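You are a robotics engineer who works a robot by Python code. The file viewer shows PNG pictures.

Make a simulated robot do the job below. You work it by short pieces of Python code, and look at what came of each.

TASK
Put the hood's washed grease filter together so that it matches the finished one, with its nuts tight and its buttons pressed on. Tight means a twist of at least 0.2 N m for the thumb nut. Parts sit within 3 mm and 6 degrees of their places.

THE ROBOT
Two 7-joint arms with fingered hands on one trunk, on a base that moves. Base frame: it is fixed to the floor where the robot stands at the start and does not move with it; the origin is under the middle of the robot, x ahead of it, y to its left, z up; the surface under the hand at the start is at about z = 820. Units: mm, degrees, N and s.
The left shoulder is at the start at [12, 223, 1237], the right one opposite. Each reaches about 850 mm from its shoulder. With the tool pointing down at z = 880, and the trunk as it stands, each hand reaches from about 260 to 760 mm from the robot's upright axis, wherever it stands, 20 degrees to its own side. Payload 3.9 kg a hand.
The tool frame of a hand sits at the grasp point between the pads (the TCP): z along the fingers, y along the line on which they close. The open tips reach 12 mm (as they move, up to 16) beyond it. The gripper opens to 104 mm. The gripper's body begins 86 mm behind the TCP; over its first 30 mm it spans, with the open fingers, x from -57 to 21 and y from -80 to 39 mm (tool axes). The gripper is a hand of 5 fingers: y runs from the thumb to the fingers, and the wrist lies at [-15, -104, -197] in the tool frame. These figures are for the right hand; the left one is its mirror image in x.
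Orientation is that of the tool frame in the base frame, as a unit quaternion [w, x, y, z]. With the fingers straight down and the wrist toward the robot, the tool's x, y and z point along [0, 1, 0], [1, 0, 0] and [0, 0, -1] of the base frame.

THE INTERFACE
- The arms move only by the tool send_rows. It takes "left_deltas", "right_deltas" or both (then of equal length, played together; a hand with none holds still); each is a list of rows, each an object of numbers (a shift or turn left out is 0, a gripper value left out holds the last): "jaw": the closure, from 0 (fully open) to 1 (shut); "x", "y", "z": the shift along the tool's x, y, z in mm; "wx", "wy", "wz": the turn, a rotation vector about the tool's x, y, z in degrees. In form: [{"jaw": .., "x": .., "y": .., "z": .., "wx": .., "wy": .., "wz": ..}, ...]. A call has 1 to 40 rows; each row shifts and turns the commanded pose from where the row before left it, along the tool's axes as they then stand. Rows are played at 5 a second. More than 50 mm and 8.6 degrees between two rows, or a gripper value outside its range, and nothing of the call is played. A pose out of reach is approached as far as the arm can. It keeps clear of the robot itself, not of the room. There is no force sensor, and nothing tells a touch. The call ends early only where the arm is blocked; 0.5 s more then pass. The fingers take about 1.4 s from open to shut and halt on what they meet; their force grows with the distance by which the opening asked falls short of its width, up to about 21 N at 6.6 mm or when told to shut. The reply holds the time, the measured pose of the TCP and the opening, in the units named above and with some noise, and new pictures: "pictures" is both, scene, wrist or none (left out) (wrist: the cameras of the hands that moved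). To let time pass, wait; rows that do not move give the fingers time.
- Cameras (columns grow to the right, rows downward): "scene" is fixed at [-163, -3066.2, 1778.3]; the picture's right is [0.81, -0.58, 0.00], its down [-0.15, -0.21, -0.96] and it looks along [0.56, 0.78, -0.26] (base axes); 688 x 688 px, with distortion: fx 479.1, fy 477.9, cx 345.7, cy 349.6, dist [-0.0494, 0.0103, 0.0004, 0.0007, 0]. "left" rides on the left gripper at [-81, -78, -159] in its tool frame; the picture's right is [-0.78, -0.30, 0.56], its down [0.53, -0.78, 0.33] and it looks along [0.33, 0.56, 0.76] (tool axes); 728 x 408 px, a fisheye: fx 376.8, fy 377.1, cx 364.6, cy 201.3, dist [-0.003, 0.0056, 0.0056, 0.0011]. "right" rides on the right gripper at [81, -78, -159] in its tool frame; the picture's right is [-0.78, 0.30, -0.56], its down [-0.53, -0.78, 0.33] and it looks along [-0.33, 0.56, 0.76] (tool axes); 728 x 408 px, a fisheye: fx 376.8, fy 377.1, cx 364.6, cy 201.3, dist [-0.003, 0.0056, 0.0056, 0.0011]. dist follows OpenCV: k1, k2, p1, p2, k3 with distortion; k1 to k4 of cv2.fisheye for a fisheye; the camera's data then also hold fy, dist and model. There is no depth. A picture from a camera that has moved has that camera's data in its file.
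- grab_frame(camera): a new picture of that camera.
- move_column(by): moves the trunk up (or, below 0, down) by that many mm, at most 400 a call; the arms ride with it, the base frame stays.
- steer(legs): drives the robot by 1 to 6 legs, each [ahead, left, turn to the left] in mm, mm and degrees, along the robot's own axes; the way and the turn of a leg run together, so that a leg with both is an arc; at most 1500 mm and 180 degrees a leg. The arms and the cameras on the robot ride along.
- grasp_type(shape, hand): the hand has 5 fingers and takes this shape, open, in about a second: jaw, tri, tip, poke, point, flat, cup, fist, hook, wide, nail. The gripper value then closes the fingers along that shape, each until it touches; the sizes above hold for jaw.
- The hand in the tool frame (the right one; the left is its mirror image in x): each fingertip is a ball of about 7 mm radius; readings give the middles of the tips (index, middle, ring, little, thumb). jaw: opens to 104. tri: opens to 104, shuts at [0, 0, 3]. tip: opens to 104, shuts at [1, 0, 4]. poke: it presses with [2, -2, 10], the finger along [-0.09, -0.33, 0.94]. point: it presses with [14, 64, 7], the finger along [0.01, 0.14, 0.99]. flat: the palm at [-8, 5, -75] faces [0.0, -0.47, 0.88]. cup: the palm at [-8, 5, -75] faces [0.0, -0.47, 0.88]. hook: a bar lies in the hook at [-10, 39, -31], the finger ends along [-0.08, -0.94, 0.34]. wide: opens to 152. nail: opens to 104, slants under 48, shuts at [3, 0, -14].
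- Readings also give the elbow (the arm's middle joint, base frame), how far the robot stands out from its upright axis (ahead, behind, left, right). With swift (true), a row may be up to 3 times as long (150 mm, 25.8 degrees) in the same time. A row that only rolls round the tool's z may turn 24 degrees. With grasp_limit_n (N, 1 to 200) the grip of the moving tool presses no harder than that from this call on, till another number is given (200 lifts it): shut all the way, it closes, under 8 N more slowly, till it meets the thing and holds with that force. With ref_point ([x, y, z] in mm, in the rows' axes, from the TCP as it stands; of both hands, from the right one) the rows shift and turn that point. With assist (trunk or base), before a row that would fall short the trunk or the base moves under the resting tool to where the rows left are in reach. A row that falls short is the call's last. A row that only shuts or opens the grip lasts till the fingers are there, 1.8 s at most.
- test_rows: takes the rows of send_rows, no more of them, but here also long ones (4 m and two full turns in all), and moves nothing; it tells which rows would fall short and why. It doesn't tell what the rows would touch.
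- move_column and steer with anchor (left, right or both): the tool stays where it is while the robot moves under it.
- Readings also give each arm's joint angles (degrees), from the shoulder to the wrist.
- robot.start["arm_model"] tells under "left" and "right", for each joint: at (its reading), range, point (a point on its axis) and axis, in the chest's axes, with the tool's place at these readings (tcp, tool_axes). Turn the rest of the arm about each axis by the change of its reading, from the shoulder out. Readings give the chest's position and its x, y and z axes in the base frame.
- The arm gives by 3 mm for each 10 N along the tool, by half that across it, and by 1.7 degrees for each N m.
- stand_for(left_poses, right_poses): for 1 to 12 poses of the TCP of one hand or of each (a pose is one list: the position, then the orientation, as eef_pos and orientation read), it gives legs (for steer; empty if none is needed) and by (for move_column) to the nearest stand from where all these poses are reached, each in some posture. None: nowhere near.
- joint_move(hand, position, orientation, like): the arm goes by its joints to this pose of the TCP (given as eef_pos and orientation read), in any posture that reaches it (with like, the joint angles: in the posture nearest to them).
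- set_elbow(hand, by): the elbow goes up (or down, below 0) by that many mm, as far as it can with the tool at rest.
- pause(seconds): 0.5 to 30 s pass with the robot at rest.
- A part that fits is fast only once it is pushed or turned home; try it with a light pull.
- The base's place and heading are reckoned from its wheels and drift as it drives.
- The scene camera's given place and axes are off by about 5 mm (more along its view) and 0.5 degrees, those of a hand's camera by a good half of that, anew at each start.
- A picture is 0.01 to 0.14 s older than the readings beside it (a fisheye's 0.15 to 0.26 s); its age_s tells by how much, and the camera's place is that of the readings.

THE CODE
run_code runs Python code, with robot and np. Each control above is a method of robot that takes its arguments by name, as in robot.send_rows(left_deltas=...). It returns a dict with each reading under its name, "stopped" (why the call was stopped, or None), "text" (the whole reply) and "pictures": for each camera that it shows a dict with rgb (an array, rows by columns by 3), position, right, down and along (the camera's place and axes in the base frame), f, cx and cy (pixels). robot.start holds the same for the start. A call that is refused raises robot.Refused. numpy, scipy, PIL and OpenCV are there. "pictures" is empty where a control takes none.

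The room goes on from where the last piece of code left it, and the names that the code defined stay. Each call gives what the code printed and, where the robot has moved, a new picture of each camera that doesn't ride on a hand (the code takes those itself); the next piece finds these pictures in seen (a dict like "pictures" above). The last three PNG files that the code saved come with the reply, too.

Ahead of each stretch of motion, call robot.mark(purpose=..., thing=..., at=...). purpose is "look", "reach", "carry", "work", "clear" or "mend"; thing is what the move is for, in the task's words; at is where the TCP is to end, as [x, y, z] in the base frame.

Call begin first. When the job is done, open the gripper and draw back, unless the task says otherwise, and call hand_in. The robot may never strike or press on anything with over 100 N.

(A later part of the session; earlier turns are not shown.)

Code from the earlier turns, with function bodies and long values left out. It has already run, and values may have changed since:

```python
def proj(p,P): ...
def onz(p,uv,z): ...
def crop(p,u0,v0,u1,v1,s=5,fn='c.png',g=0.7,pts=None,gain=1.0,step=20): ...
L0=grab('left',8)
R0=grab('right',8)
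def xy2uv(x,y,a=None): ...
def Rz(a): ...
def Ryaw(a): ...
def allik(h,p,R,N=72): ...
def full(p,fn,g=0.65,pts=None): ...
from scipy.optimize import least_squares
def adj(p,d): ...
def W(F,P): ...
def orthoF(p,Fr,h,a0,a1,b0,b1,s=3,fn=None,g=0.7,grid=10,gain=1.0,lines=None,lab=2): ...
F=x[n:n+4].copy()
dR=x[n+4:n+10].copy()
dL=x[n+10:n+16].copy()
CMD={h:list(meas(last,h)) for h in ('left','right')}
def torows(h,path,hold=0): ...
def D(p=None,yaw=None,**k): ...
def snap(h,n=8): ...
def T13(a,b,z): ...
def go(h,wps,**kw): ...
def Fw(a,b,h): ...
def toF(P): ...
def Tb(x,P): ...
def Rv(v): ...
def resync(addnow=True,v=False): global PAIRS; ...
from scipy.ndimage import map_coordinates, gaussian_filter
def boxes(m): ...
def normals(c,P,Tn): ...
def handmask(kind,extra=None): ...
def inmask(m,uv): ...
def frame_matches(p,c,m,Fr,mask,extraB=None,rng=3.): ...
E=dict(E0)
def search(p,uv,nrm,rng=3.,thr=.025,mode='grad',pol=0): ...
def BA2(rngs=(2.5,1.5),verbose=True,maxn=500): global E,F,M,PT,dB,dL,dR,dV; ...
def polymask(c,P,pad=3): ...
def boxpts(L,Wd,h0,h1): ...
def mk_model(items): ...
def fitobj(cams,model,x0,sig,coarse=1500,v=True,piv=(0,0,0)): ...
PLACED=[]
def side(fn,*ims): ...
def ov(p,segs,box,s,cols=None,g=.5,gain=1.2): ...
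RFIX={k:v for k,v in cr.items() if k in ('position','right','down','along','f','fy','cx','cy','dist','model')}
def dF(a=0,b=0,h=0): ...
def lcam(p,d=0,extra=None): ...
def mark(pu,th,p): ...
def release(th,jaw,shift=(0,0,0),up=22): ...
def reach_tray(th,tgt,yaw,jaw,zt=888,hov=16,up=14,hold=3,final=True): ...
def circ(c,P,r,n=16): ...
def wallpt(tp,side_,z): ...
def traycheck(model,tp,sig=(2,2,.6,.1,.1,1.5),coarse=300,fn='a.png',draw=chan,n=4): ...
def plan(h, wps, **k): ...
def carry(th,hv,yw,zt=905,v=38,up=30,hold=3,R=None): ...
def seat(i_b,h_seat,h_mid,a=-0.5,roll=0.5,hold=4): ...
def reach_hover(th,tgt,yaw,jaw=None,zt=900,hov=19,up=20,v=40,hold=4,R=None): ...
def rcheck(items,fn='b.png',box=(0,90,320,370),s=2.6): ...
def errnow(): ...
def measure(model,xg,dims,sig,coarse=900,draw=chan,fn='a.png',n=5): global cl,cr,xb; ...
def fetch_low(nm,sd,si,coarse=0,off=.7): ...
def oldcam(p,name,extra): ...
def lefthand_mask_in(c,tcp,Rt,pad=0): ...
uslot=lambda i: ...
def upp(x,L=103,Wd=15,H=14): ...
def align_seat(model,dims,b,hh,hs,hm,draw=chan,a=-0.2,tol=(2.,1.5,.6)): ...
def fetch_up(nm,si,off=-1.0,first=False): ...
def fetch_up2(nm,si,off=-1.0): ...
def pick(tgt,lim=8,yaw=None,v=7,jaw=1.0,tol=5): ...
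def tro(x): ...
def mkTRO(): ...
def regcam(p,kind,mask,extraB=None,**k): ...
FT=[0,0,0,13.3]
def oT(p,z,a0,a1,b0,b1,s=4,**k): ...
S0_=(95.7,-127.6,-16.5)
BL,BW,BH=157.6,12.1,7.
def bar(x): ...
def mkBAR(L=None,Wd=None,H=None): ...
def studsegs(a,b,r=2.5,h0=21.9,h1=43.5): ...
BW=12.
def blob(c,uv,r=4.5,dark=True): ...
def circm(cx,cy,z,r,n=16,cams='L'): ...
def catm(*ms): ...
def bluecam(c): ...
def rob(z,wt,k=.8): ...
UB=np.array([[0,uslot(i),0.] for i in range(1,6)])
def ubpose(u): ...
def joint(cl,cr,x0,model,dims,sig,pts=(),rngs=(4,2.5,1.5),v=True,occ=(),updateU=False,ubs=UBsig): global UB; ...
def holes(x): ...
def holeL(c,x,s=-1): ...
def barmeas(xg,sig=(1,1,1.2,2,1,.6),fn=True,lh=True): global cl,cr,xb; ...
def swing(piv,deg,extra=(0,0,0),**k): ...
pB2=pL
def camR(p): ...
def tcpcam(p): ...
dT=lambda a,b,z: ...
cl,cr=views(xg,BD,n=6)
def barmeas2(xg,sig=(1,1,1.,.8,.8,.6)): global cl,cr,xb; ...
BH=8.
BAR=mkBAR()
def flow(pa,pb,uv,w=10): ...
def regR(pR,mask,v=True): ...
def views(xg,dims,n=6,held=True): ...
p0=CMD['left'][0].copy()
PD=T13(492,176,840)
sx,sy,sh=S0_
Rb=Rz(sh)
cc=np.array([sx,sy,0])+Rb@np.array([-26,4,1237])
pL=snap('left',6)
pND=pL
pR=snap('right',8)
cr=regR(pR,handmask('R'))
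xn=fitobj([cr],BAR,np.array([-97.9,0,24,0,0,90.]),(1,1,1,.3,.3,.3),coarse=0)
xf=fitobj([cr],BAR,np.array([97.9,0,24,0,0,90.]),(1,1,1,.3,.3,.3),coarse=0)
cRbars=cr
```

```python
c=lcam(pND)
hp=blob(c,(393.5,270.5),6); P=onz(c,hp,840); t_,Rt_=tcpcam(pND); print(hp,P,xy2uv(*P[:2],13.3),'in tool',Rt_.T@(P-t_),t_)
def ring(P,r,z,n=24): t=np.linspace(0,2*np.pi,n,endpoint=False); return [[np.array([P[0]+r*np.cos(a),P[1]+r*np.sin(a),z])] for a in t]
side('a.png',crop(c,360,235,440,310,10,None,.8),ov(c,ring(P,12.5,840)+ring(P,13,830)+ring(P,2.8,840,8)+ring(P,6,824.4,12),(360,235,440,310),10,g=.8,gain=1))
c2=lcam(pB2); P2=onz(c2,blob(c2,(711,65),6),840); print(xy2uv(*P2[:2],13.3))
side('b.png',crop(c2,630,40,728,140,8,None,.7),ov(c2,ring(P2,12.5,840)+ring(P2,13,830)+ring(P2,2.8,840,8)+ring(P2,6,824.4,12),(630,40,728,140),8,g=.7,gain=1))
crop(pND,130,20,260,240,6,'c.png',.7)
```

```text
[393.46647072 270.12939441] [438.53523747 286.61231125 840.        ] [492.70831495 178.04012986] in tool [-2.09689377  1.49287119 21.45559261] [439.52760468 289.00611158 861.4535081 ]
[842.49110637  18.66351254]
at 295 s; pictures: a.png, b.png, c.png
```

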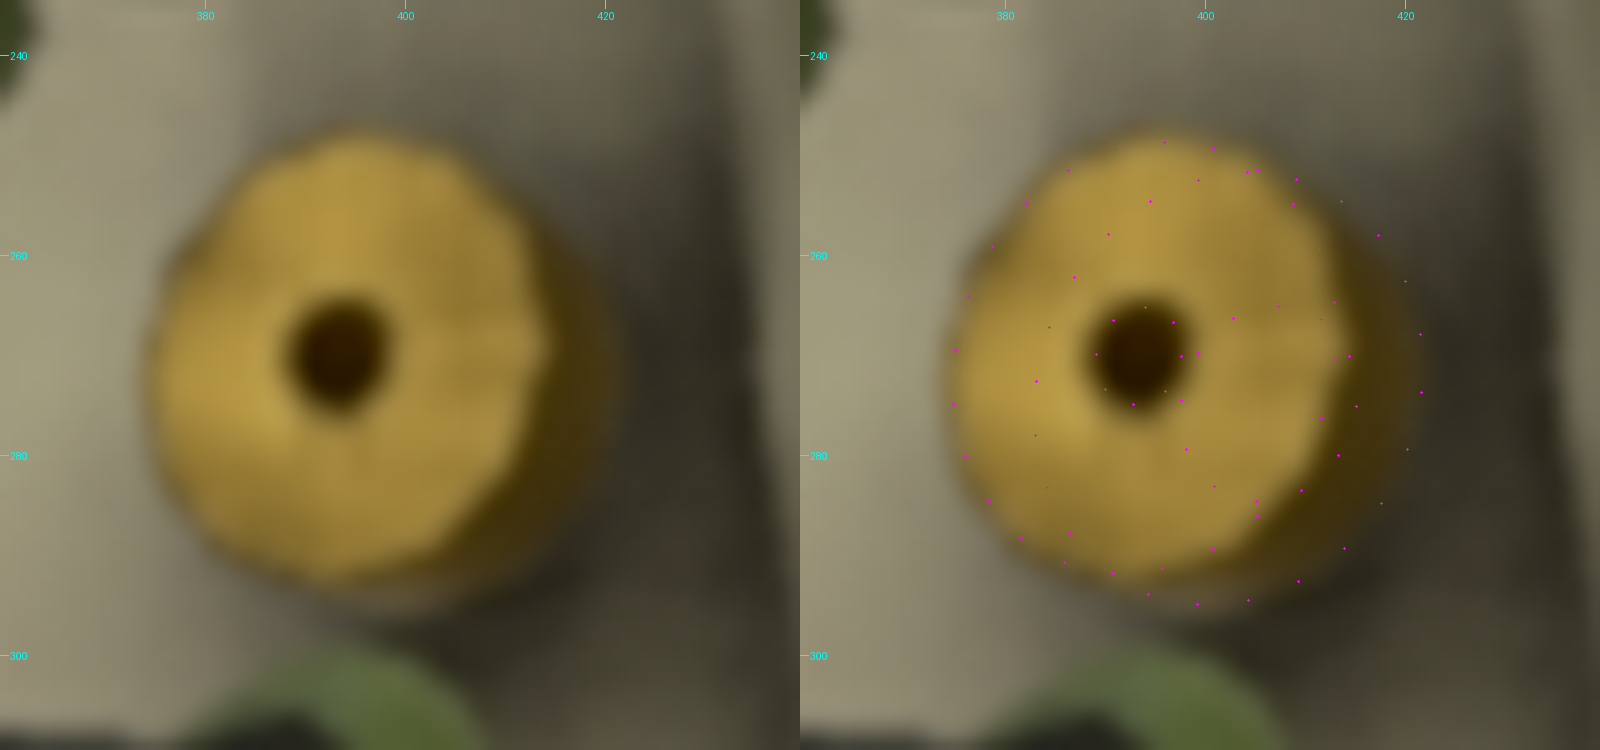

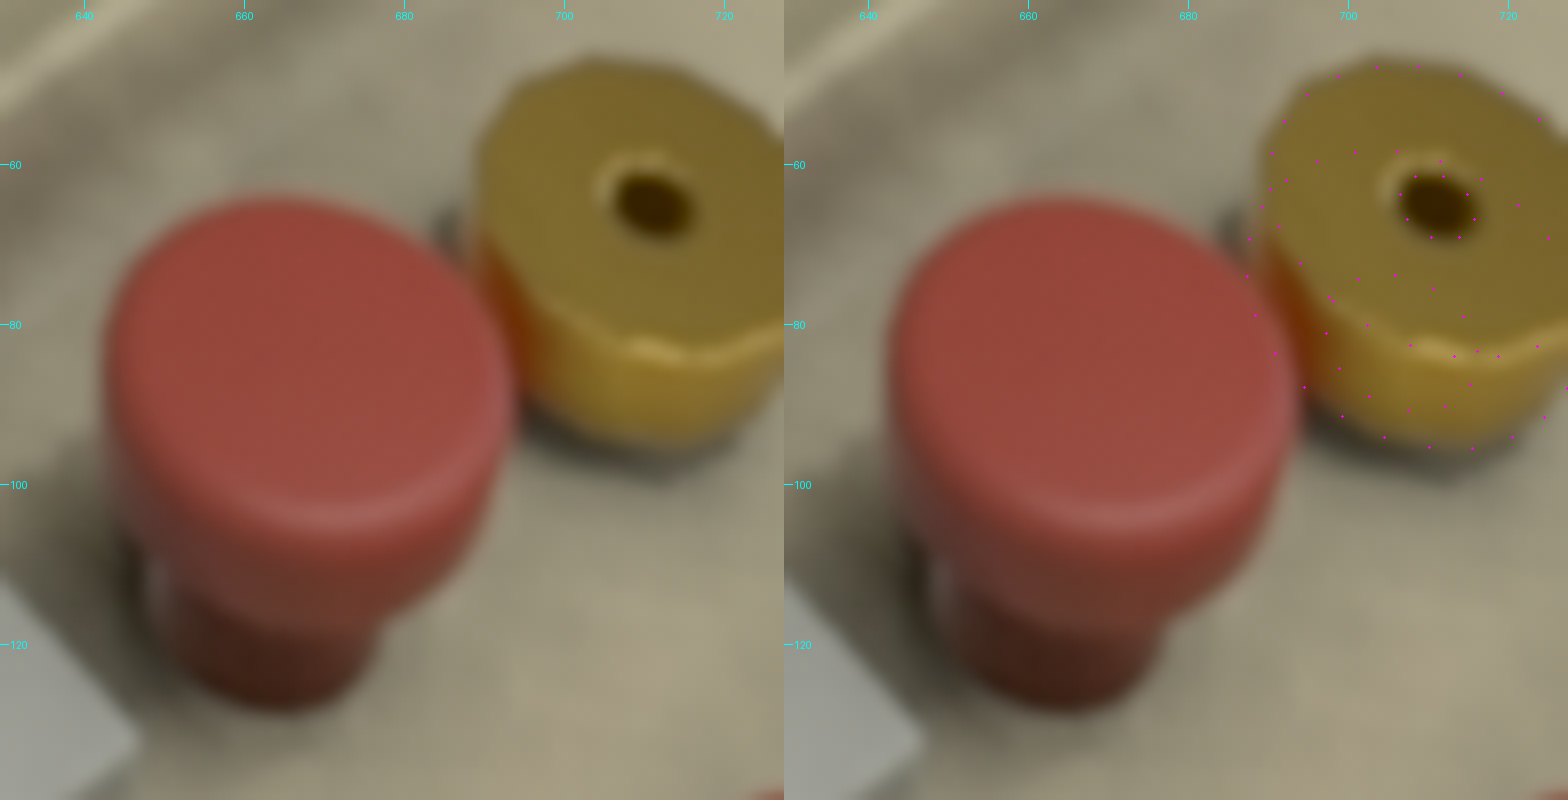

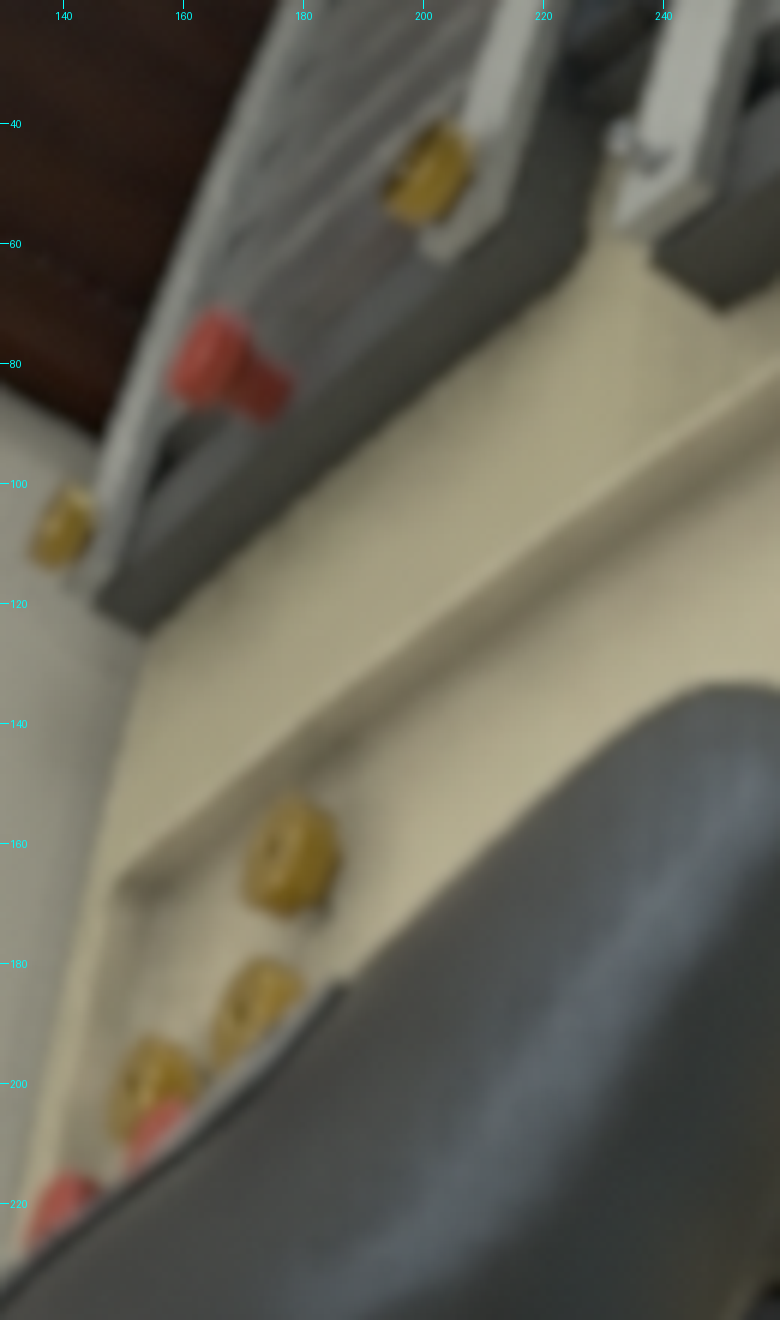

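```python
def pick_rel(P,p,zoff,yoff=0.8,lim=10,v=7):
    # P: top centre of the thing as the camera of picture p sees it; zoff: TCP above that top
    t_,Rt_=tcpcam(p); d=P-Rt_[:,1]*yoff+[0,0,zoff]-t_; p0=CMD['left'][0].copy()
    go('left',[dict(p=p0+np.r_[d[:2],-1.5],v=4),dict(p=p0+d,v=v)],blend=.4,hold=1)
    if errnow()[2]>4.5: raise RuntimeError('blocked?')
    go('left',[D(jaw=1.0)],blend=0,grasp_limit_n=lim)
pick_rel(P,pND,0.3)
pL=snap('left',6); pNDg=pL
crop(pL,320,200,440,330,7,'a.png',.7)
```

```text
t 296.3 left pos [437.3 287.9 839.6] yaw -60.20 err [-0.   1.4  0.7] [-0.12 -0.04 -0.2 ] gap 38.4 stop None
   tips [[-9.2, 25.5, 3.8], [9.4, 25.8, 3.9], [0.2, -26.8, 2.9]] q [-16.9, 109.3, -54.0, 102.3, 31.1, 30.1, 30.6] elb [296.3, 376.0, 1323.8]
t 297.8 left pos [437.5 288.2 839.8] yaw -60.20 err [0.2 1.7 0.9] [-0.12 -0.04 -0.2 ] gap 20.9 stop None
   tips [[-8.7, 15.7, 4.6], [9.6, 15.5, 4.3], [-1.6, -17.3, 2.6]] q [-16.9, 109.3, -54.0, 102.3, 31.1, 30.1, 30.5] elb [296.3, 376.0, 1323.8]
at 298 s; pictures: scene, a.png
```

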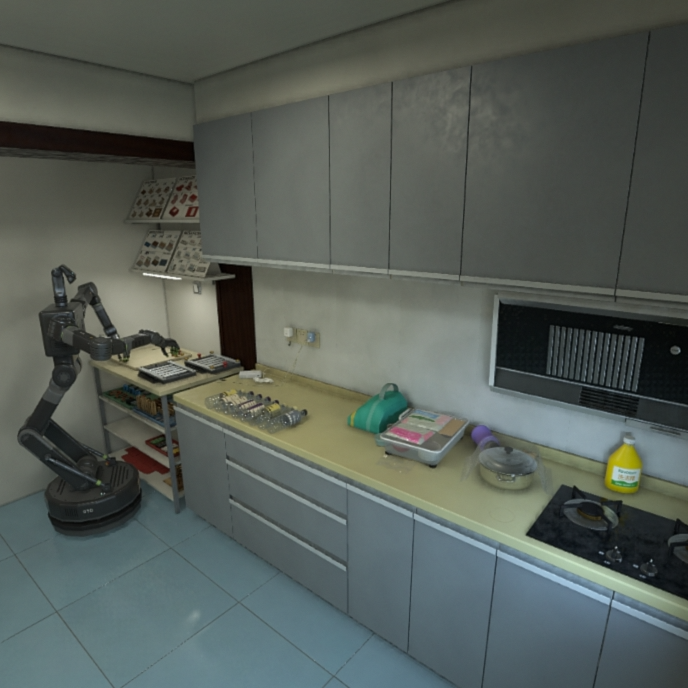

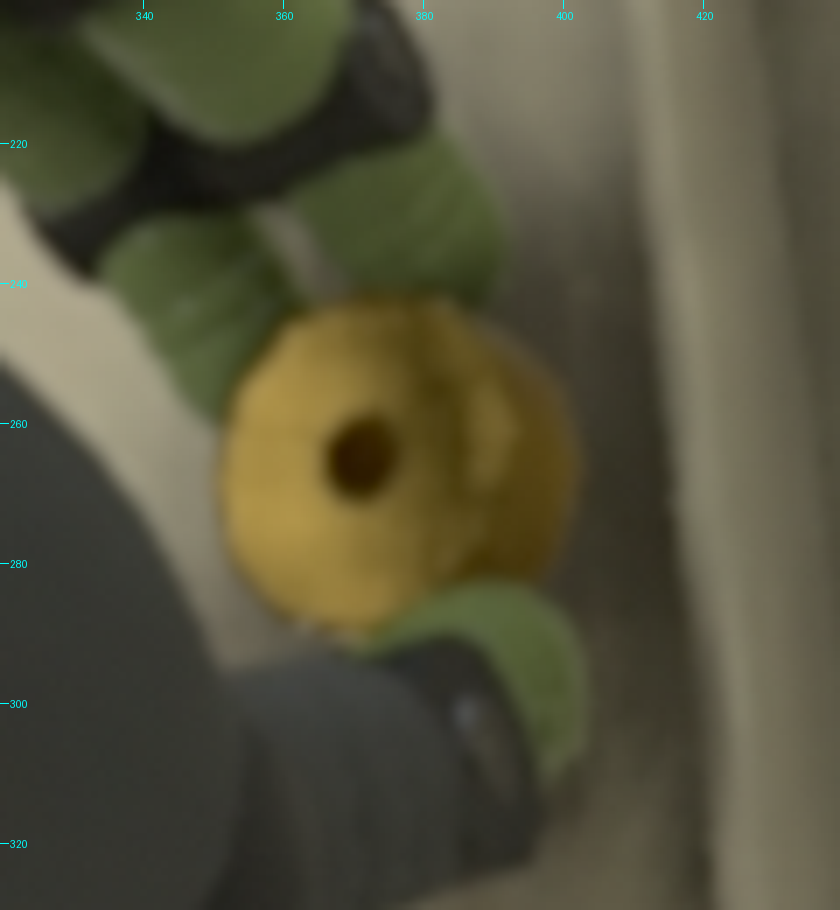

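```python
ST={'NR':(-97.9,-145.6),'NL':(-97.9,145.6),'FR':(97.9,-145.6),'FL':(97.9,145.6)}
carry('thumb nut',Fw(*ST['NR'],78),-60,zt=915,hold=5); resync()
pL=snap('left',8); pR=snap('right',8)
full(pL,'a.png'); crop(pR,110,220,290,380,6,'b.png',.7)
```

```text
left hand would fall short: row 17, 18, 19, 20, 21, 22 (row 17: joint 1, 2 at its end (1 is at the shoulder); short by 24.0 mm and 0.0 degrees; another posture of the arm reaches the last pose; with assist the robot looks for a place from which the rows are in reach)
left fingertips at the last pose, as now bent (base frame): [[541.0, -311.0, 896.0], [557.0, -302.0, 896.0], [559.0, -274.0, 960.0], [569.0, -269.0, 966.0], [531.0, -278.0, 897.0]]
Traceback (most recent call last):
  File "code134", line 2, in <module>
    carry('thumb nut',Fw(*ST['NR'],78),-60,zt=915,hold=5); resync()
    ~~~~~^^^^^^^^^^^^^^^^^^^^^^^^^^^^^^^^^^^^^^^^^^^^^^^^
  File "code51", line 6, in carry
    chk(wp); mark('carry',th,hv); return go('left',wp,hold=hold)
    ~~~^^^^
  File "code43", line 6, in chk
    if 'every row is in reach' not in t: print(t['text']); raise RuntimeError('reach')
                                                           ^^^^^^^^^^^^^^^^^^^^^^^^^^^
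RuntimeError: reach
at 298 s; pictures: scene
```

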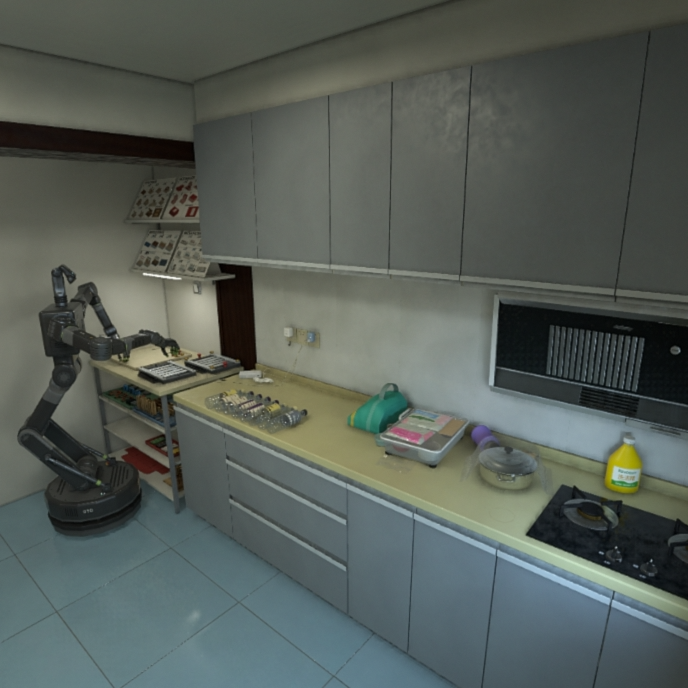

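```python
ST={'NR':(-97.9,-145.6),'NL':(-97.9,145.6),'FR':(97.9,-145.6),'FL':(97.9,145.6)}
p0=CMD['left'][0].copy(); hv=Fw(*ST['NR'],78)
def tst(wp):
    path=plan('left',wp); rows=torows('left',path); t=robot.test_rows(left_deltas=rows[:40]); return len(rows),t['text'].split('\n')[0][:150]
for mid,ym in [((540,100),-60),((600,100),-60),((650,80),-60),((520,80),-30),((560,80),-30),((500,60),-10),((560,100),-10),((620,100),-30),((560,100),-90)]:
    wp=[dict(p=p0+[0,0,8],v=6),dict(p=p0+[0,0,30],v=18),D(np.r_[p0[:2]+[8,-12],912],-60,v=28),D(np.r_[mid,915],ym,v=40),D(np.r_[hv[:2]+[0,25],915],-60,v=40),D(hv,-60,v=14)]
    print(mid,ym,tst(wp))
```

```text
(540, 100) -60 (23, 'every row is in reach')
(600, 100) -60 (24, 'every row is in reach')
(650, 80) -60 (25, 'every row is in reach')
(520, 80) -30 (22, 'every row is in reach')
(560, 80) -30 (23, 'every row is in reach')
(500, 60) -10 (23, 'every row is in reach')
(560, 100) -10 (24, 'every row is in reach')
(620, 100) -30 (24, 'left hand would fall short: row 18, 19, 20, 21, 22, 23 (row 18: joint 1, 2 at its end (1 is at the shoulder); short by 32.0 mm and 3.0 degrees; anothe')
(560, 100) -90 (23, 'every row is in reach')
at 298 s; pictures: scene
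```

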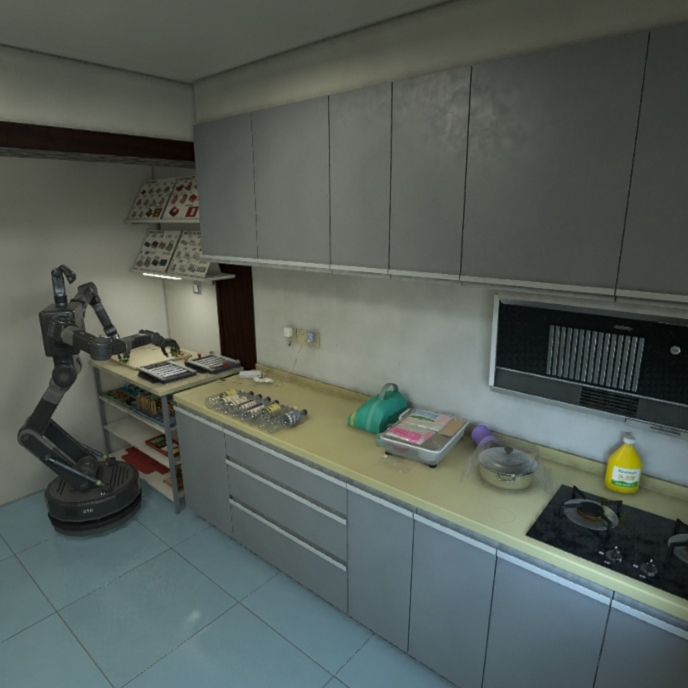

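```python
def tst2(wp,rolls):
    path=plan('left',wp); rows=torows('left',path); lo=Fw(*ST['NR'],58)
    rows+= [dict(z=20.)]+[dict(wz=float(r)) for r in rolls]
    t=robot.test_rows(left_deltas=rows[:40]); return len(rows),t['text'].split('\n')[0][:170]
for mid,ym in [((540,100),-60),((600,100),-60),((520,80),-30),((500,60),-10),((560,100),-10),((480,80),10),((560,100),-90)]:
    wp=[dict(p=p0+[0,0,8],v=6),dict(p=p0+[0,0,30],v=18),D(np.r_[p0[:2]+[8,-12],912],-60,v=28),D(np.r_[mid,915],ym,v=40),D(np.r_[hv[:2]+[0,25],915],-60,v=40),D(hv,-60,v=14)]
    print(mid,ym,tst2(wp,[24,24,24,-24,-24,-24,-24,-24,-16,24,24,24]))
t=robot.test_rows(left_deltas=[dict(z=-5.)]); print(t.keys())
```

```text
(540, 100) -60 (36, 'left hand would fall short: row 31, 32, 33, 34, 35, 36 (row 31: joint 5, 7 at its end (1 is at the shoulder); short by 1.0 mm and 21.0 degrees; another posture of the arm')
(600, 100) -60 (37, 'left hand would fall short: row 32, 33, 34, 35, 36, 37 (row 32: joint 5, 7 at its end (1 is at the shoulder); short by 1.0 mm and 21.0 degrees; another posture of the arm')
(520, 80) -30 (35, 'every row is in reach')
(500, 60) -10 (36, 'every row is in reach')
(560, 100) -10 (37, 'every row is in reach')
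(480, 80) 10 (39, 'every row is in reach')
(560, 100) -90 (36, 'left hand would fall short: row 31, 32, 33, 34, 35, 36 (row 31: joint 5, 7 at its end (1 is at the shoulder); short by 1.0 mm and 21.0 degrees; another posture of the arm')
dict_keys(['stopped', 'text', 'every row is in reach', 'left fingertips at the last pose, as now bent (base frame)', 'pictures'])
at 298 s; pictures: scene
```

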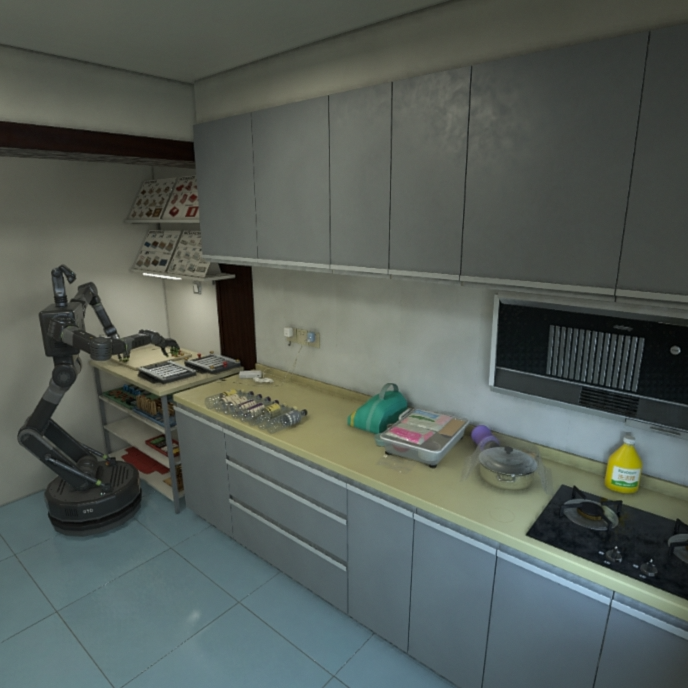

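```python
wp=[dict(p=p0+[0,0,8],v=6),dict(p=p0+[0,0,30],v=18),D(np.r_[p0[:2]+[8,-12],912],-60,v=28),D(np.r_[500,60,915],-10,v=40),D(np.r_[hv[:2]+[0,25],915],-60,v=40),D(hv,-60,v=14)]
mark('carry','thumb nut',hv)
go('left',wp,hold=5); resync()
pL=snap('left',8); pR=snap('right',8)
full(pL,'a.png'); crop(pR,110,220,290,380,6,'b.png',.7)
```

```text
t 304.3 left pos [ 540.3 -292.2  899.2] yaw -59.98 err [-2.   0.6 -0.6] [ 0.14 -0.08  0.02] gap 18.6 stop None
   tips [[-8.7, 15.7, 4.6], [8.1, 16.0, 3.8], [0.0, -18.8, 2.4]] q [59.3, 21.3, -74.8, 95.3, 44.6, -61.9, 28.5] elb [458.1, 105.3, 1080.6]
at 304 s; pictures: scene, a.png, b.png
```

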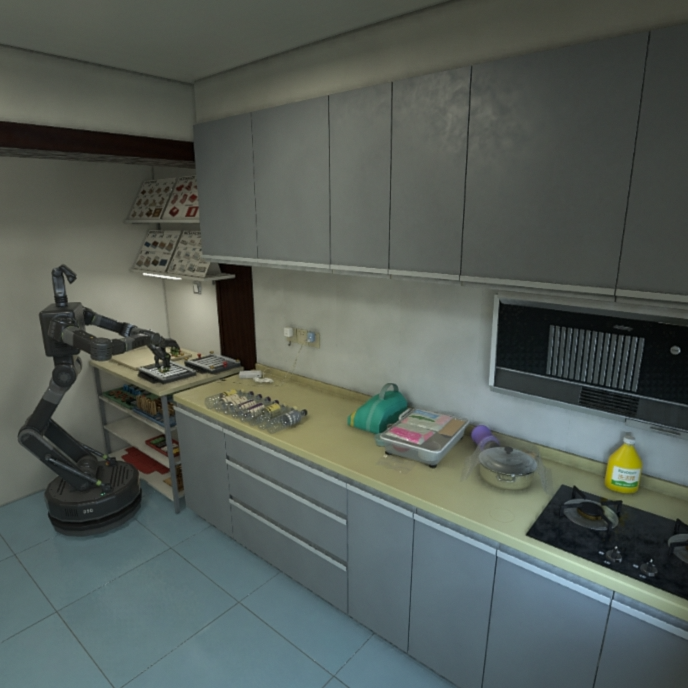

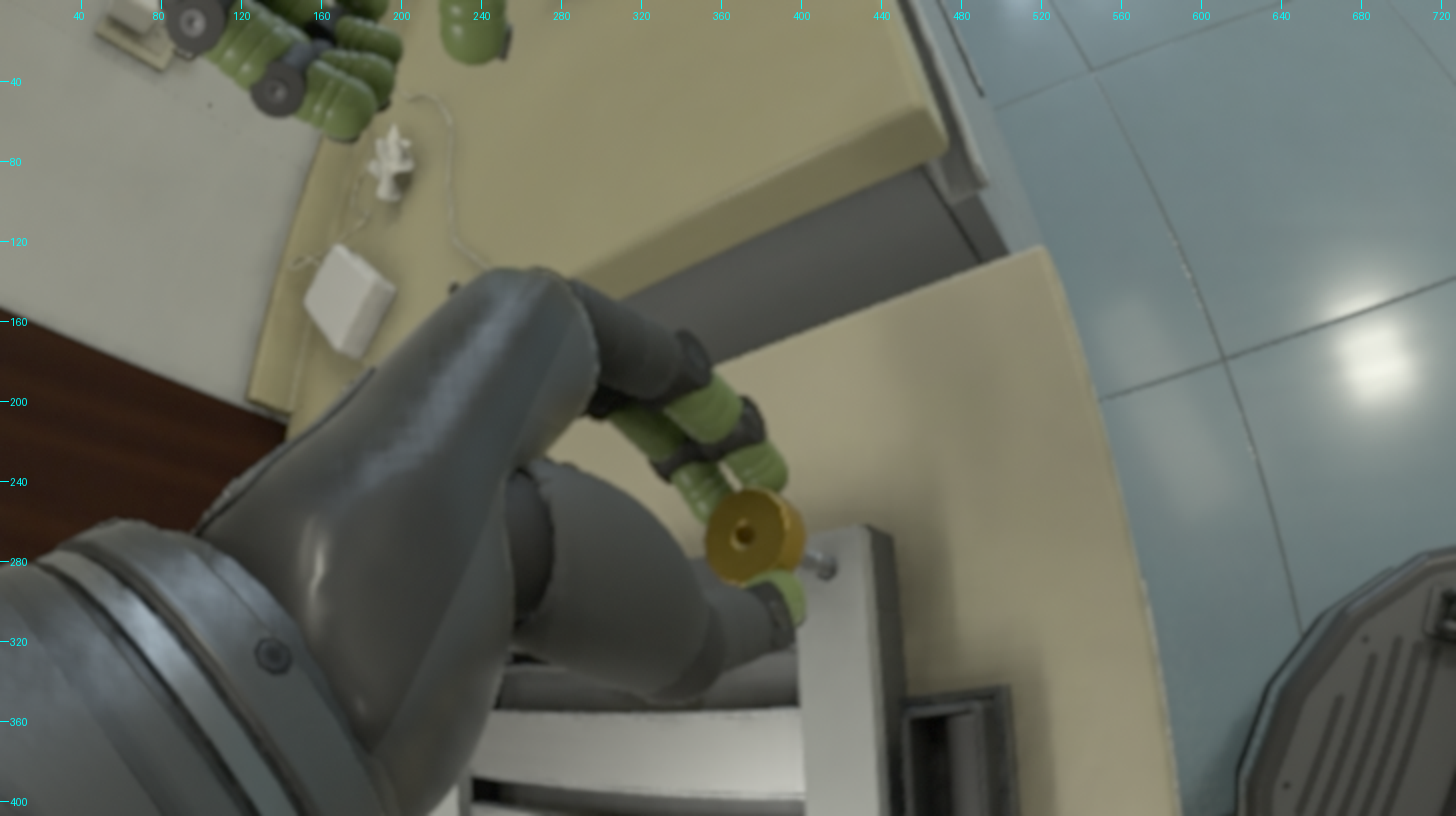

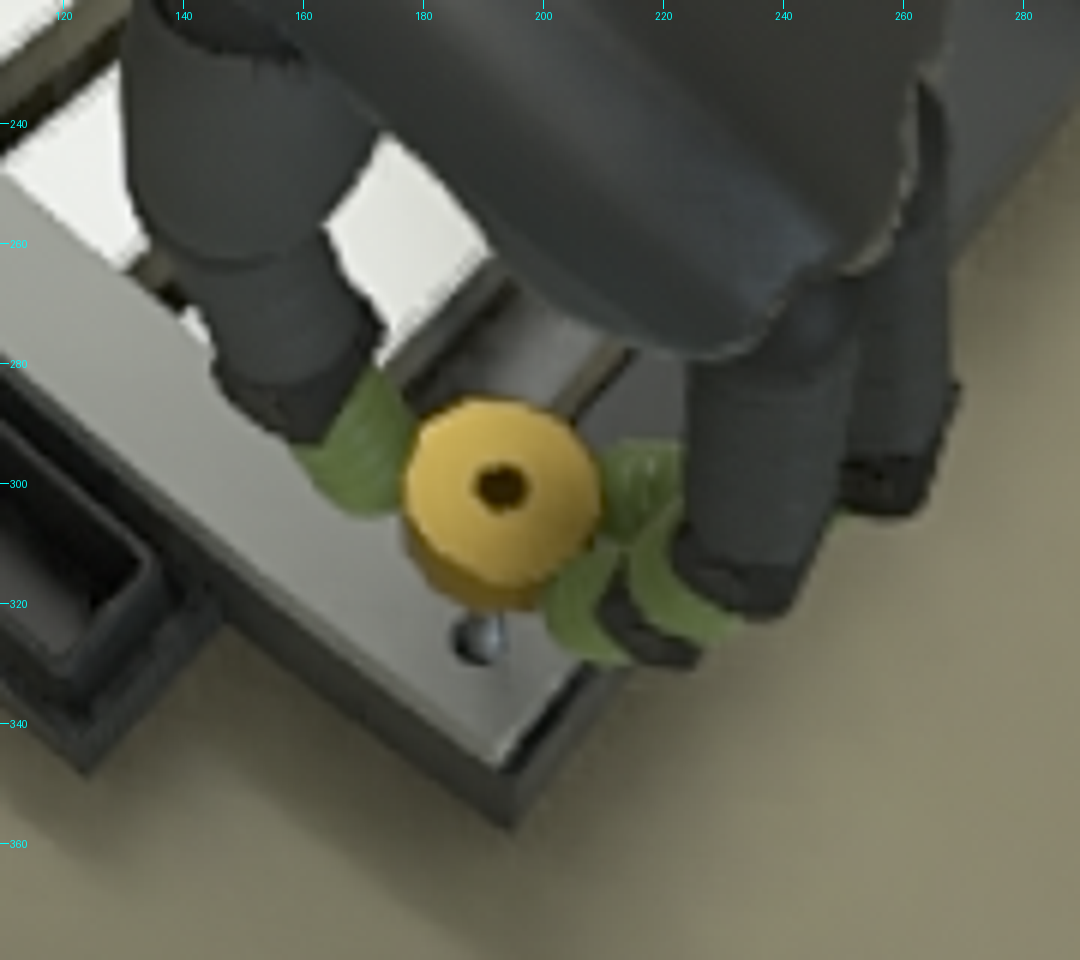

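```python
PIN={'pL':(0,145.6),'pR':(0,-145.6)}
def tile(c,Ps,w=10,s=14,marks=None,g=.8):
    ims=[]
    for P in Ps:
        u,v=np.round(proj(c,P)).astype(int); u=min(max(u,w),728-w); v=min(max(v,w),408-w)
        ims.append(ov(c,(marks or [])+[[P]],(u-w,v-w,u+w,v+w),s,g=g,gain=1))
    return ims
Ps=[Fw(*ST[k],43.5) for k in('NL','FL','NR','FR')]+[Fw(*PIN[k],35.7) for k in PIN]
for P in Ps: print(proj(cRbars,P).round(2))
side('a.png',*tile(cRbars,Ps,10,13))
c0=lcam(pL); side('b.png',crop(c0,350,235,450,310,10,None,.8),crop(pR,170,280,220,350,10.7,None,.8))
```

```text
[  7.84 154.42]
[128.9   91.65]
[191.06 321.23]
[296.66 199.73]
[ 73.16 123.7 ]
[249.67 255.58]
at 304 s; pictures: a.png, b.png
```

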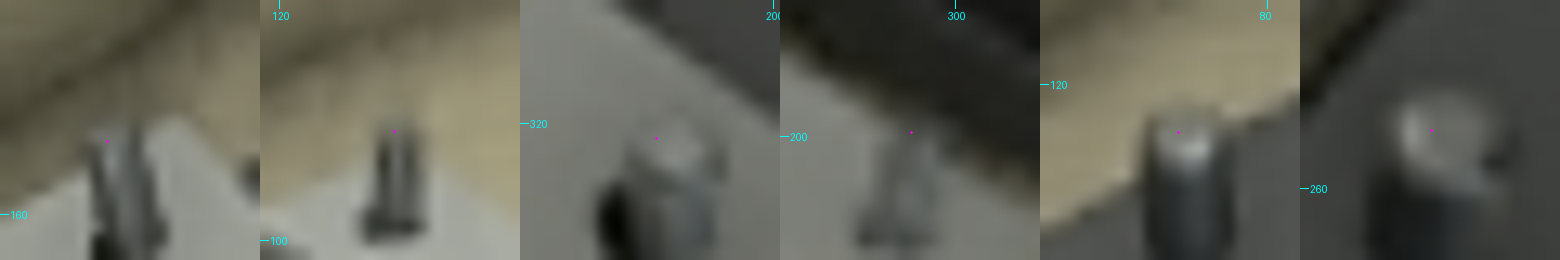

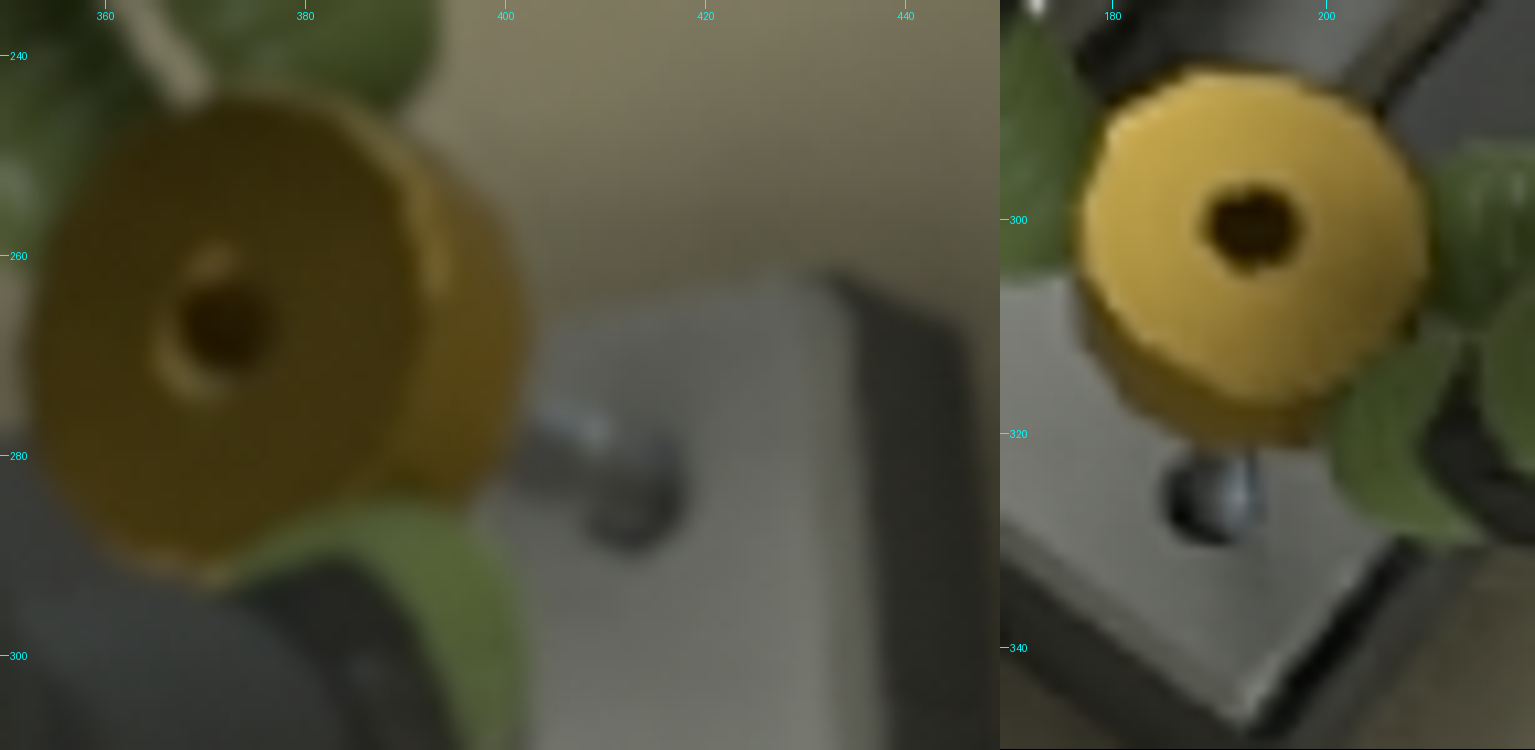

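```python
XB=[np.array([-98.2,0.3,24,0,0,90.]),np.array([97.3,-.1,24,0,0,90.])]
def baredges(c,x):
    C=(c['position']-W(F,x[:3]))@(Rz(F[3])@Rv(x[3:])); L,Wd,H=BL,BW,BH; it=[]
    for s in(-1,1):
        it+=[([-L+3,s*Wd,H],[L-3,s*Wd,H],60,'grad','LR'),([s*L,-Wd+2,H],[s*L,Wd-2,H],12,'grad','LR')]
        if s*C[1]>Wd+40: it.append(([-L+3,s*Wd,0],[L-3,s*Wd,0],40,'grad','LR'))
    return mk_model(it)
UPS=mk_model([([-78,-15,14],[78,-15,14],16,'grad','LR'),([-78,15,14],[78,15,14],16,'grad','LR')])
EXTRA=[]   # boxes of placed nuts and buttons
def boxmask(c,bx,pad=1): return polymask(c,W(F,np.array([[a,b,h] for a in(bx[0][0],bx[1][0]) for b in(bx[0][1],bx[1][1]) for h in(bx[0][2],bx[1][2])])),pad)
def reg3(p,base,mask,pts=(),sig=(1,1,1,.12,.12,.12),rngs=(3,2,1.2),fitbars=False,v=True,kind='L'):
    global XB
    B=boxes(E); bl=bluecam(p); nb=8 if fitbars else 0; z=np.zeros(6+nb); sg=np.r_[sig,np.tile([.7,.7,.5,.2],2)[:nb]]
    xbs=lambda z:[XB[i]+(np.r_[z[6+4*i:9+4*i],0,0,z[9+4*i]] if nb else 0) for i in(0,1)]
    for bx in EXTRA: mask=mask|boxmask(base,bx)
    for rng in rngs:
        c=adj(base,z[:6]); MT=[]
        I,fr,q,nr,wt=frame_matches(p,c,E,F,mask,PLACED,rng); MT.append((-1,W(F,B[I,0]+fr*(B[I,1]-B[I,0])),q,nr,wt*.7))
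        for i in range(5):
            xu=ubpose(UB[i]); Pw=Tb(xu,UPS[0]); uv,nr,ln=normals(c,Pw,UPS[1]@(Rz(F[3])@Rv(xu[3:])).T); ok=~inmask(mask,uv)
            if ok.any(): o,w=search(p,uv[ok],nr[ok],rng); MT.append((-1,Pw[ok],uv[ok]+nr[ok]*o[:,None],nr[ok],w*.35))
        for i,x in enumerate(xbs(z)):
            m=baredges(c,x); uv,nr,ln=normals(c,Tb(x,m[0]),m[1]@(Rz(F[3])@Rv(x[3:])).T); ok=~inmask(mask,uv)
            if ok.any(): o,w=search(bl,uv[ok],nr[ok],rng,.02); MT.append((i,m[0][ok],uv[ok]+nr[ok]*o[:,None],nr[ok],w))
        def res(z,det=False):
            c=adj(base,z[:6]); xs=xbs(z); o=[]; ee=[]
            for i,Pk,q,nr,wt in MT:
                e=((proj(c,Pk if i<0 else Tb(xs[i],Pk))-q)*nr).sum(1); o.append(rob(e,wt)); ee.append(e[wt>0])
            pe=[proj(c,P)-uv for P,uv,s_ in pts]; o+=[e/s_[2] for e,s_ in zip(pe,pts)]
            if det: ee=np.concatenate(ee); return len(ee),np.median(np.abs(ee)).round(2),np.round(pe,1).tolist()
            return np.r_[np.concatenate(o),z/sg]
        z=least_squares(res,z,max_nfev=12).x
    c=adj(base,z[:6]); c={k:v_ for k,v_ in c.items() if not k.startswith('_')}; c['rgb']=p['rgb']; c['kind']=kind; c['omask']=mask
    if v: print('reg3',kind,z.round(2),res(z,True))
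    if fitbars: XB=xbs(z); print([x.round(2) for x in XB])
    return c
off=[(.5,-.7),(.3,-.15),(1.15,.5),(-.2,.6),(.5,0),(1.3,.15)]
pts=[(P,proj(cRbars,P)+o,.15) for P,o in zip(Ps,off)]
cRb=reg3(cRbars,cRbars,handmask('R'),pts,sig=(1.5,1.5,1.5,.2,.2,.2),fitbars=True,kind='R')
print(cRb['position']-RFIX['position'])
RFIX=dict(cRb)
sg=bar(XB[0])+bar(XB[1])+sum([studsegs(*ST[k],2.5,32) for k in ST],[])
ov(cRb,sg,(130,270,240,370),8,g=.7,gain=1).save('a.png')
```

```text
reg3 R [-2.43 -0.59 -1.15  0.05  0.25 -0.15 -0.54 -1.05 -0.08 -0.11  0.02 -1.05  0.34  0.2 ] (908, np.float64(0.21), [[-0.2, 0.4], [0.1, 0.1], [0.1, -0.0], [0.8, 0.0], [-0.1, -0.1], [-0.4, 0.4]])
[array([-98.74,  -0.75,  23.92,   0.  ,   0.  ,  89.89]), array([97.32, -1.15, 24.34,  0.  ,  0.  , 90.2 ])]
[-1.96277253  2.01962885  0.65890777]
at 304 s; pictures: a.png
```

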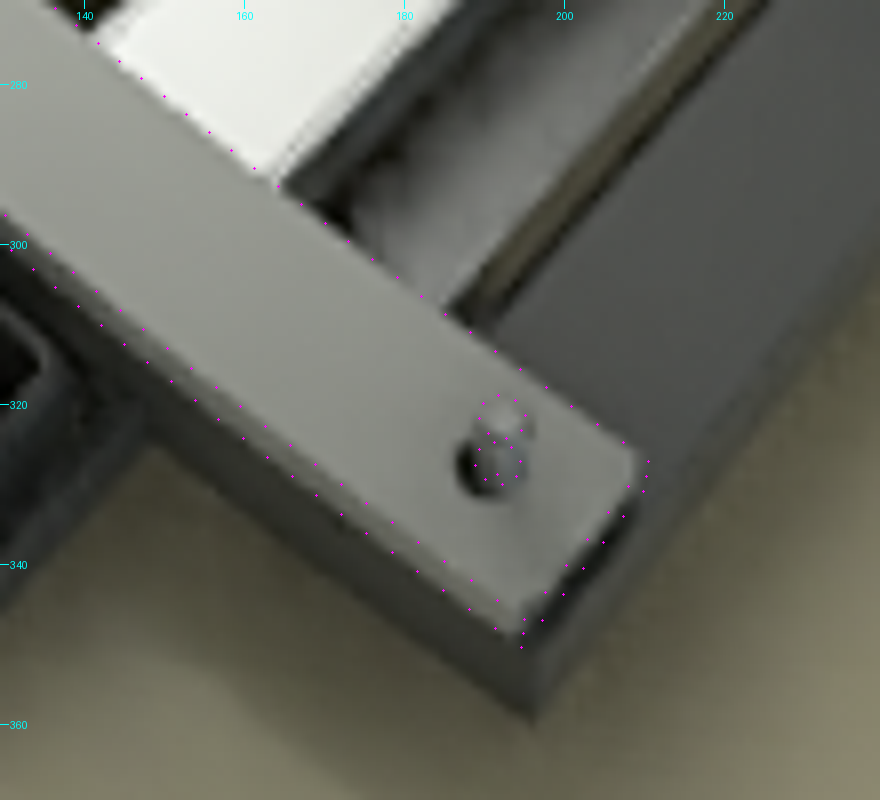

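```python
print(toF(onz(cRb,(190.6,327.6),Fw(0,0,32)[2])))
XB=[np.array([-98.6,0.55,24,0,0,89.9]),np.array([97.2,-.1,24,0,0,90.1])]
cRb=reg3(cRbars,cRb,handmask('R'),pts,sig=(1.5,1.5,1.5,.2,.2,.2),rngs=(1.,1.),fitbars=True,kind='R'); RFIX=dict(cRb)
def chan_img(c,w):
    q={k:v for k,v in c.items() if not k.startswith('_')}; b=np.clip(np.asarray(c['rgb'],np.float32)@np.array(w,np.float32)+60,0,400); q['rgb']=np.dstack([b,b,b]); return q
def isgreen(c,uv):
    g=np.asarray(c['rgb'],np.float32); s=np.stack([map_coordinates(g[...,k],[uv[:,1],uv[:,0]],order=1,mode='nearest') for k in range(3)],1)
    return s[:,1]>s[:,0]*1.06
NR_,NT=12.85,10.
def cylpts(c,x,r,z0,z1,n=48):
    # x: top centre (frame) + tilt (2); silhouette: far half of the top ring, near half of the bottom ring
    Ro=Rz(F[3])@Rv([x[3],x[4],0]); o=W(F,x[:3]); C=(c['position']-o)@Ro; t=np.linspace(0,2*np.pi,n,endpoint=False); e=np.c_[np.cos(t),np.sin(t),0*t]
    f=e[:,:2]@C[:2]/np.linalg.norm(C[:2]); P=e*r; P[:,2]=np.where(f>0,z0,z1); return P,np.c_[-np.sin(t),np.cos(t),0*t],f
def T5(x,P): return np.asarray(P,float)@(Rz(F[3])@Rv([x[3],x[4],0])).T+W(F,x[:3])
def fitnut(cams,x0,sig=(2,2,1.5,2,2),r=None,z0=-9.7,z1=-.3,w=(1.,0,-1.25),hole=True,v=True,rngs=(4,2.5,1.5)):
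    r=r or NR_; x0=np.array(x0,float); x=x0.copy(); ims=[chan_img(c,w) for c in cams]
    for rng in rngs:
        MT=[]; HP=[]
        for c,im in zip(cams,ims):
            P,T,f=cylpts(c,x,r,z0,z1); Ro=Rz(F[3])@Rv([x[3],x[4],0]); uv,nr,ln=normals(c,T5(x,P),T@Ro.T)
            ctr=proj(c,T5(x,[0,0,(z0+z1)/2])); sg=np.sign(((uv-ctr)*nr).sum(1)); nr=nr*sg[:,None]
            o,wt=search(im,uv,nr,rng,.015,'grad',-np.ones(len(uv))); q=uv+nr*o[:,None]
            occ=isgreen(c,q+nr*2)&(f>-.3)|inmask(c.get('nmask',np.zeros((408,728),np.uint8)),uv); MT.append((c,P,q,nr,np.where(occ,0,wt)))
            if hole and rng<3:
                sc=377/np.linalg.norm(c['position']-W(F,x[:3])); HP.append((c,blob(c,proj(c,T5(x,[0,0,-.3])),4.2*sc),.45 if c['kind']=='R' else .9))
        def res(x,det=False):
            ee=[((proj(c,T5(x,P))-q)*nr).sum(1) for c,P,q,nr,wt in MT]; he=[proj(c,T5(x,[0,0,-.3]))-uv for c,uv,s_ in HP]
            if det: return [(m[0]['kind'],int((m[4]>0).sum()),float(np.median(e[m[4]>0]).round(2)),float(np.median(np.abs(e[m[4]>0])).round(2))) for e,m in zip(ee,MT) if (m[4]>0).any()],np.round(he,1).tolist()
            return np.concatenate([rob(e,m[4]) for e,m in zip(ee,MT)]+[e/h[2] for e,h in zip(he,HP)]+[(x-x0)/np.array(sig)])
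        s=least_squares(res,x); x=s.x
    if v: print('nut',x.round(2),'sd',np.sqrt(np.diag(np.linalg.inv(s.jac.T@s.jac))).round(2),*res(x,True))
    return x
def nutsegs(c,x,r=None,z0=-9.7,z1=-.3): return [[p] for p in T5(x,cylpts(c,x,r or NR_,z0,z1,32)[0])]+[[T5(x,[0,0,-.3])]]
def nviews(top,n=8,rad=17,dep=16,pl=None,pr=None):
    pl=pl or snap('left',n); pr=pr or snap('right',n); cl0=adj(pl,dL)
    bp=np.array([top+[a,b,h] for a in(-rad,rad) for b in(-rad,rad) for h in(-dep,2)])
    hr=handmask('R')|lefthand_mask_in(RFIX,pl['tcp'],pl['Rt'])
    cl=reg3(pl,cl0,handmask('L')|polymask(cl0,bp),sig=(1.3,1.3,1.3,.13,.13,.13),rngs=(4,2.5,1.5,1.2))
    cr=reg3(pr,RFIX,hr|polymask(RFIX,bp),sig=(.8,.8,.8,.08,.08,.08),rngs=(2,1.5,1.2),kind='R')
    Gd=camR(cl).T@camR(cl0); t_,Rt_=tcpcam(pl); cl['Rt']=Gd@Rt_; cl['tcp']=cl['position']+Gd@(t_-cl0['position']); cl['raw']=pl
    return cl,cr
def nshow(x,st,fn='a.png',segf=None):
    segf=segf or nutsegs; ss=studsegs(*st,2.5,32); bs=bar(XB[0])[:1]+bar(XB[1])[:1]; ims=[]
    for c in(cl,cr):
        sc=377/np.linalg.norm(c['position']-W(F,x[:3])); w=int(32*sc); u,v=np.round(proj(c,(W(F,x[:3])+Fw(*st,36))/2)).astype(int); u=max(u,w); sg=segf(c,x)
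        ims.append(ov(c,sg+ss+bs,(u-w,v-w,u+w,v+w),380/w,[(255,0,255)]*len(sg)+[(0,255,0)]*len(ss)+[(0,255,255)]*len(bs),g=.7,gain=1))
    side(fn,*ims)
cl,cr=nviews(pL['tcp'],pl=pL,pr=pR)
xn=fitnut([cl,cr],np.r_[toF(cl['tcp']),0,0]); print('tcp',toF(cl['tcp']).round(2),'in tool',cl['Rt'].T@(W(F,xn[:3])-cl['tcp']))
nshow(xn,ST['NR'])
```

```text
[ -98.72088267 -144.8358852    32.        ]
reg3 R [-0.14 -0.06 -0.29 -0.    0.04 -0.01 -0.15 -0.21 -0.19 -0.02  0.33 -0.27  0.21  0.11] (888, np.float64(0.2), [[-0.2, 0.4], [0.1, 0.2], [0.2, -0.1], [0.7, 0.1], [-0.1, -0.1], [-0.5, 0.4]])
[array([-98.75,   0.34,  23.81,   0.  ,   0.  ,  89.88]), array([97.53, -0.37, 24.21,  0.  ,  0.  , 90.21])]
reg3 L [-0.03 -1.44 -0.45  0.03 -0.02 -0.02] (156, np.float64(0.32), [])
reg3 R [ 0.04  0.52  0.44 -0.01  0.01 -0.01] (401, np.float64(0.21), [])
nut [ -99.11 -145.8    80.17    0.41   -0.2 ] sd [0.26 0.18 0.42 1.59 1.52] [('L', 37, 0.19, 0.4), ('R', 31, -0.26, 0.4)] [[-1.0, 0.7], [-0.0, 0.5]]
tcp [ -97.75 -146.93   78.17] in tool [-0.93330597 -1.49929059 -2.00525207]
at 304 s; pictures: a.png
```

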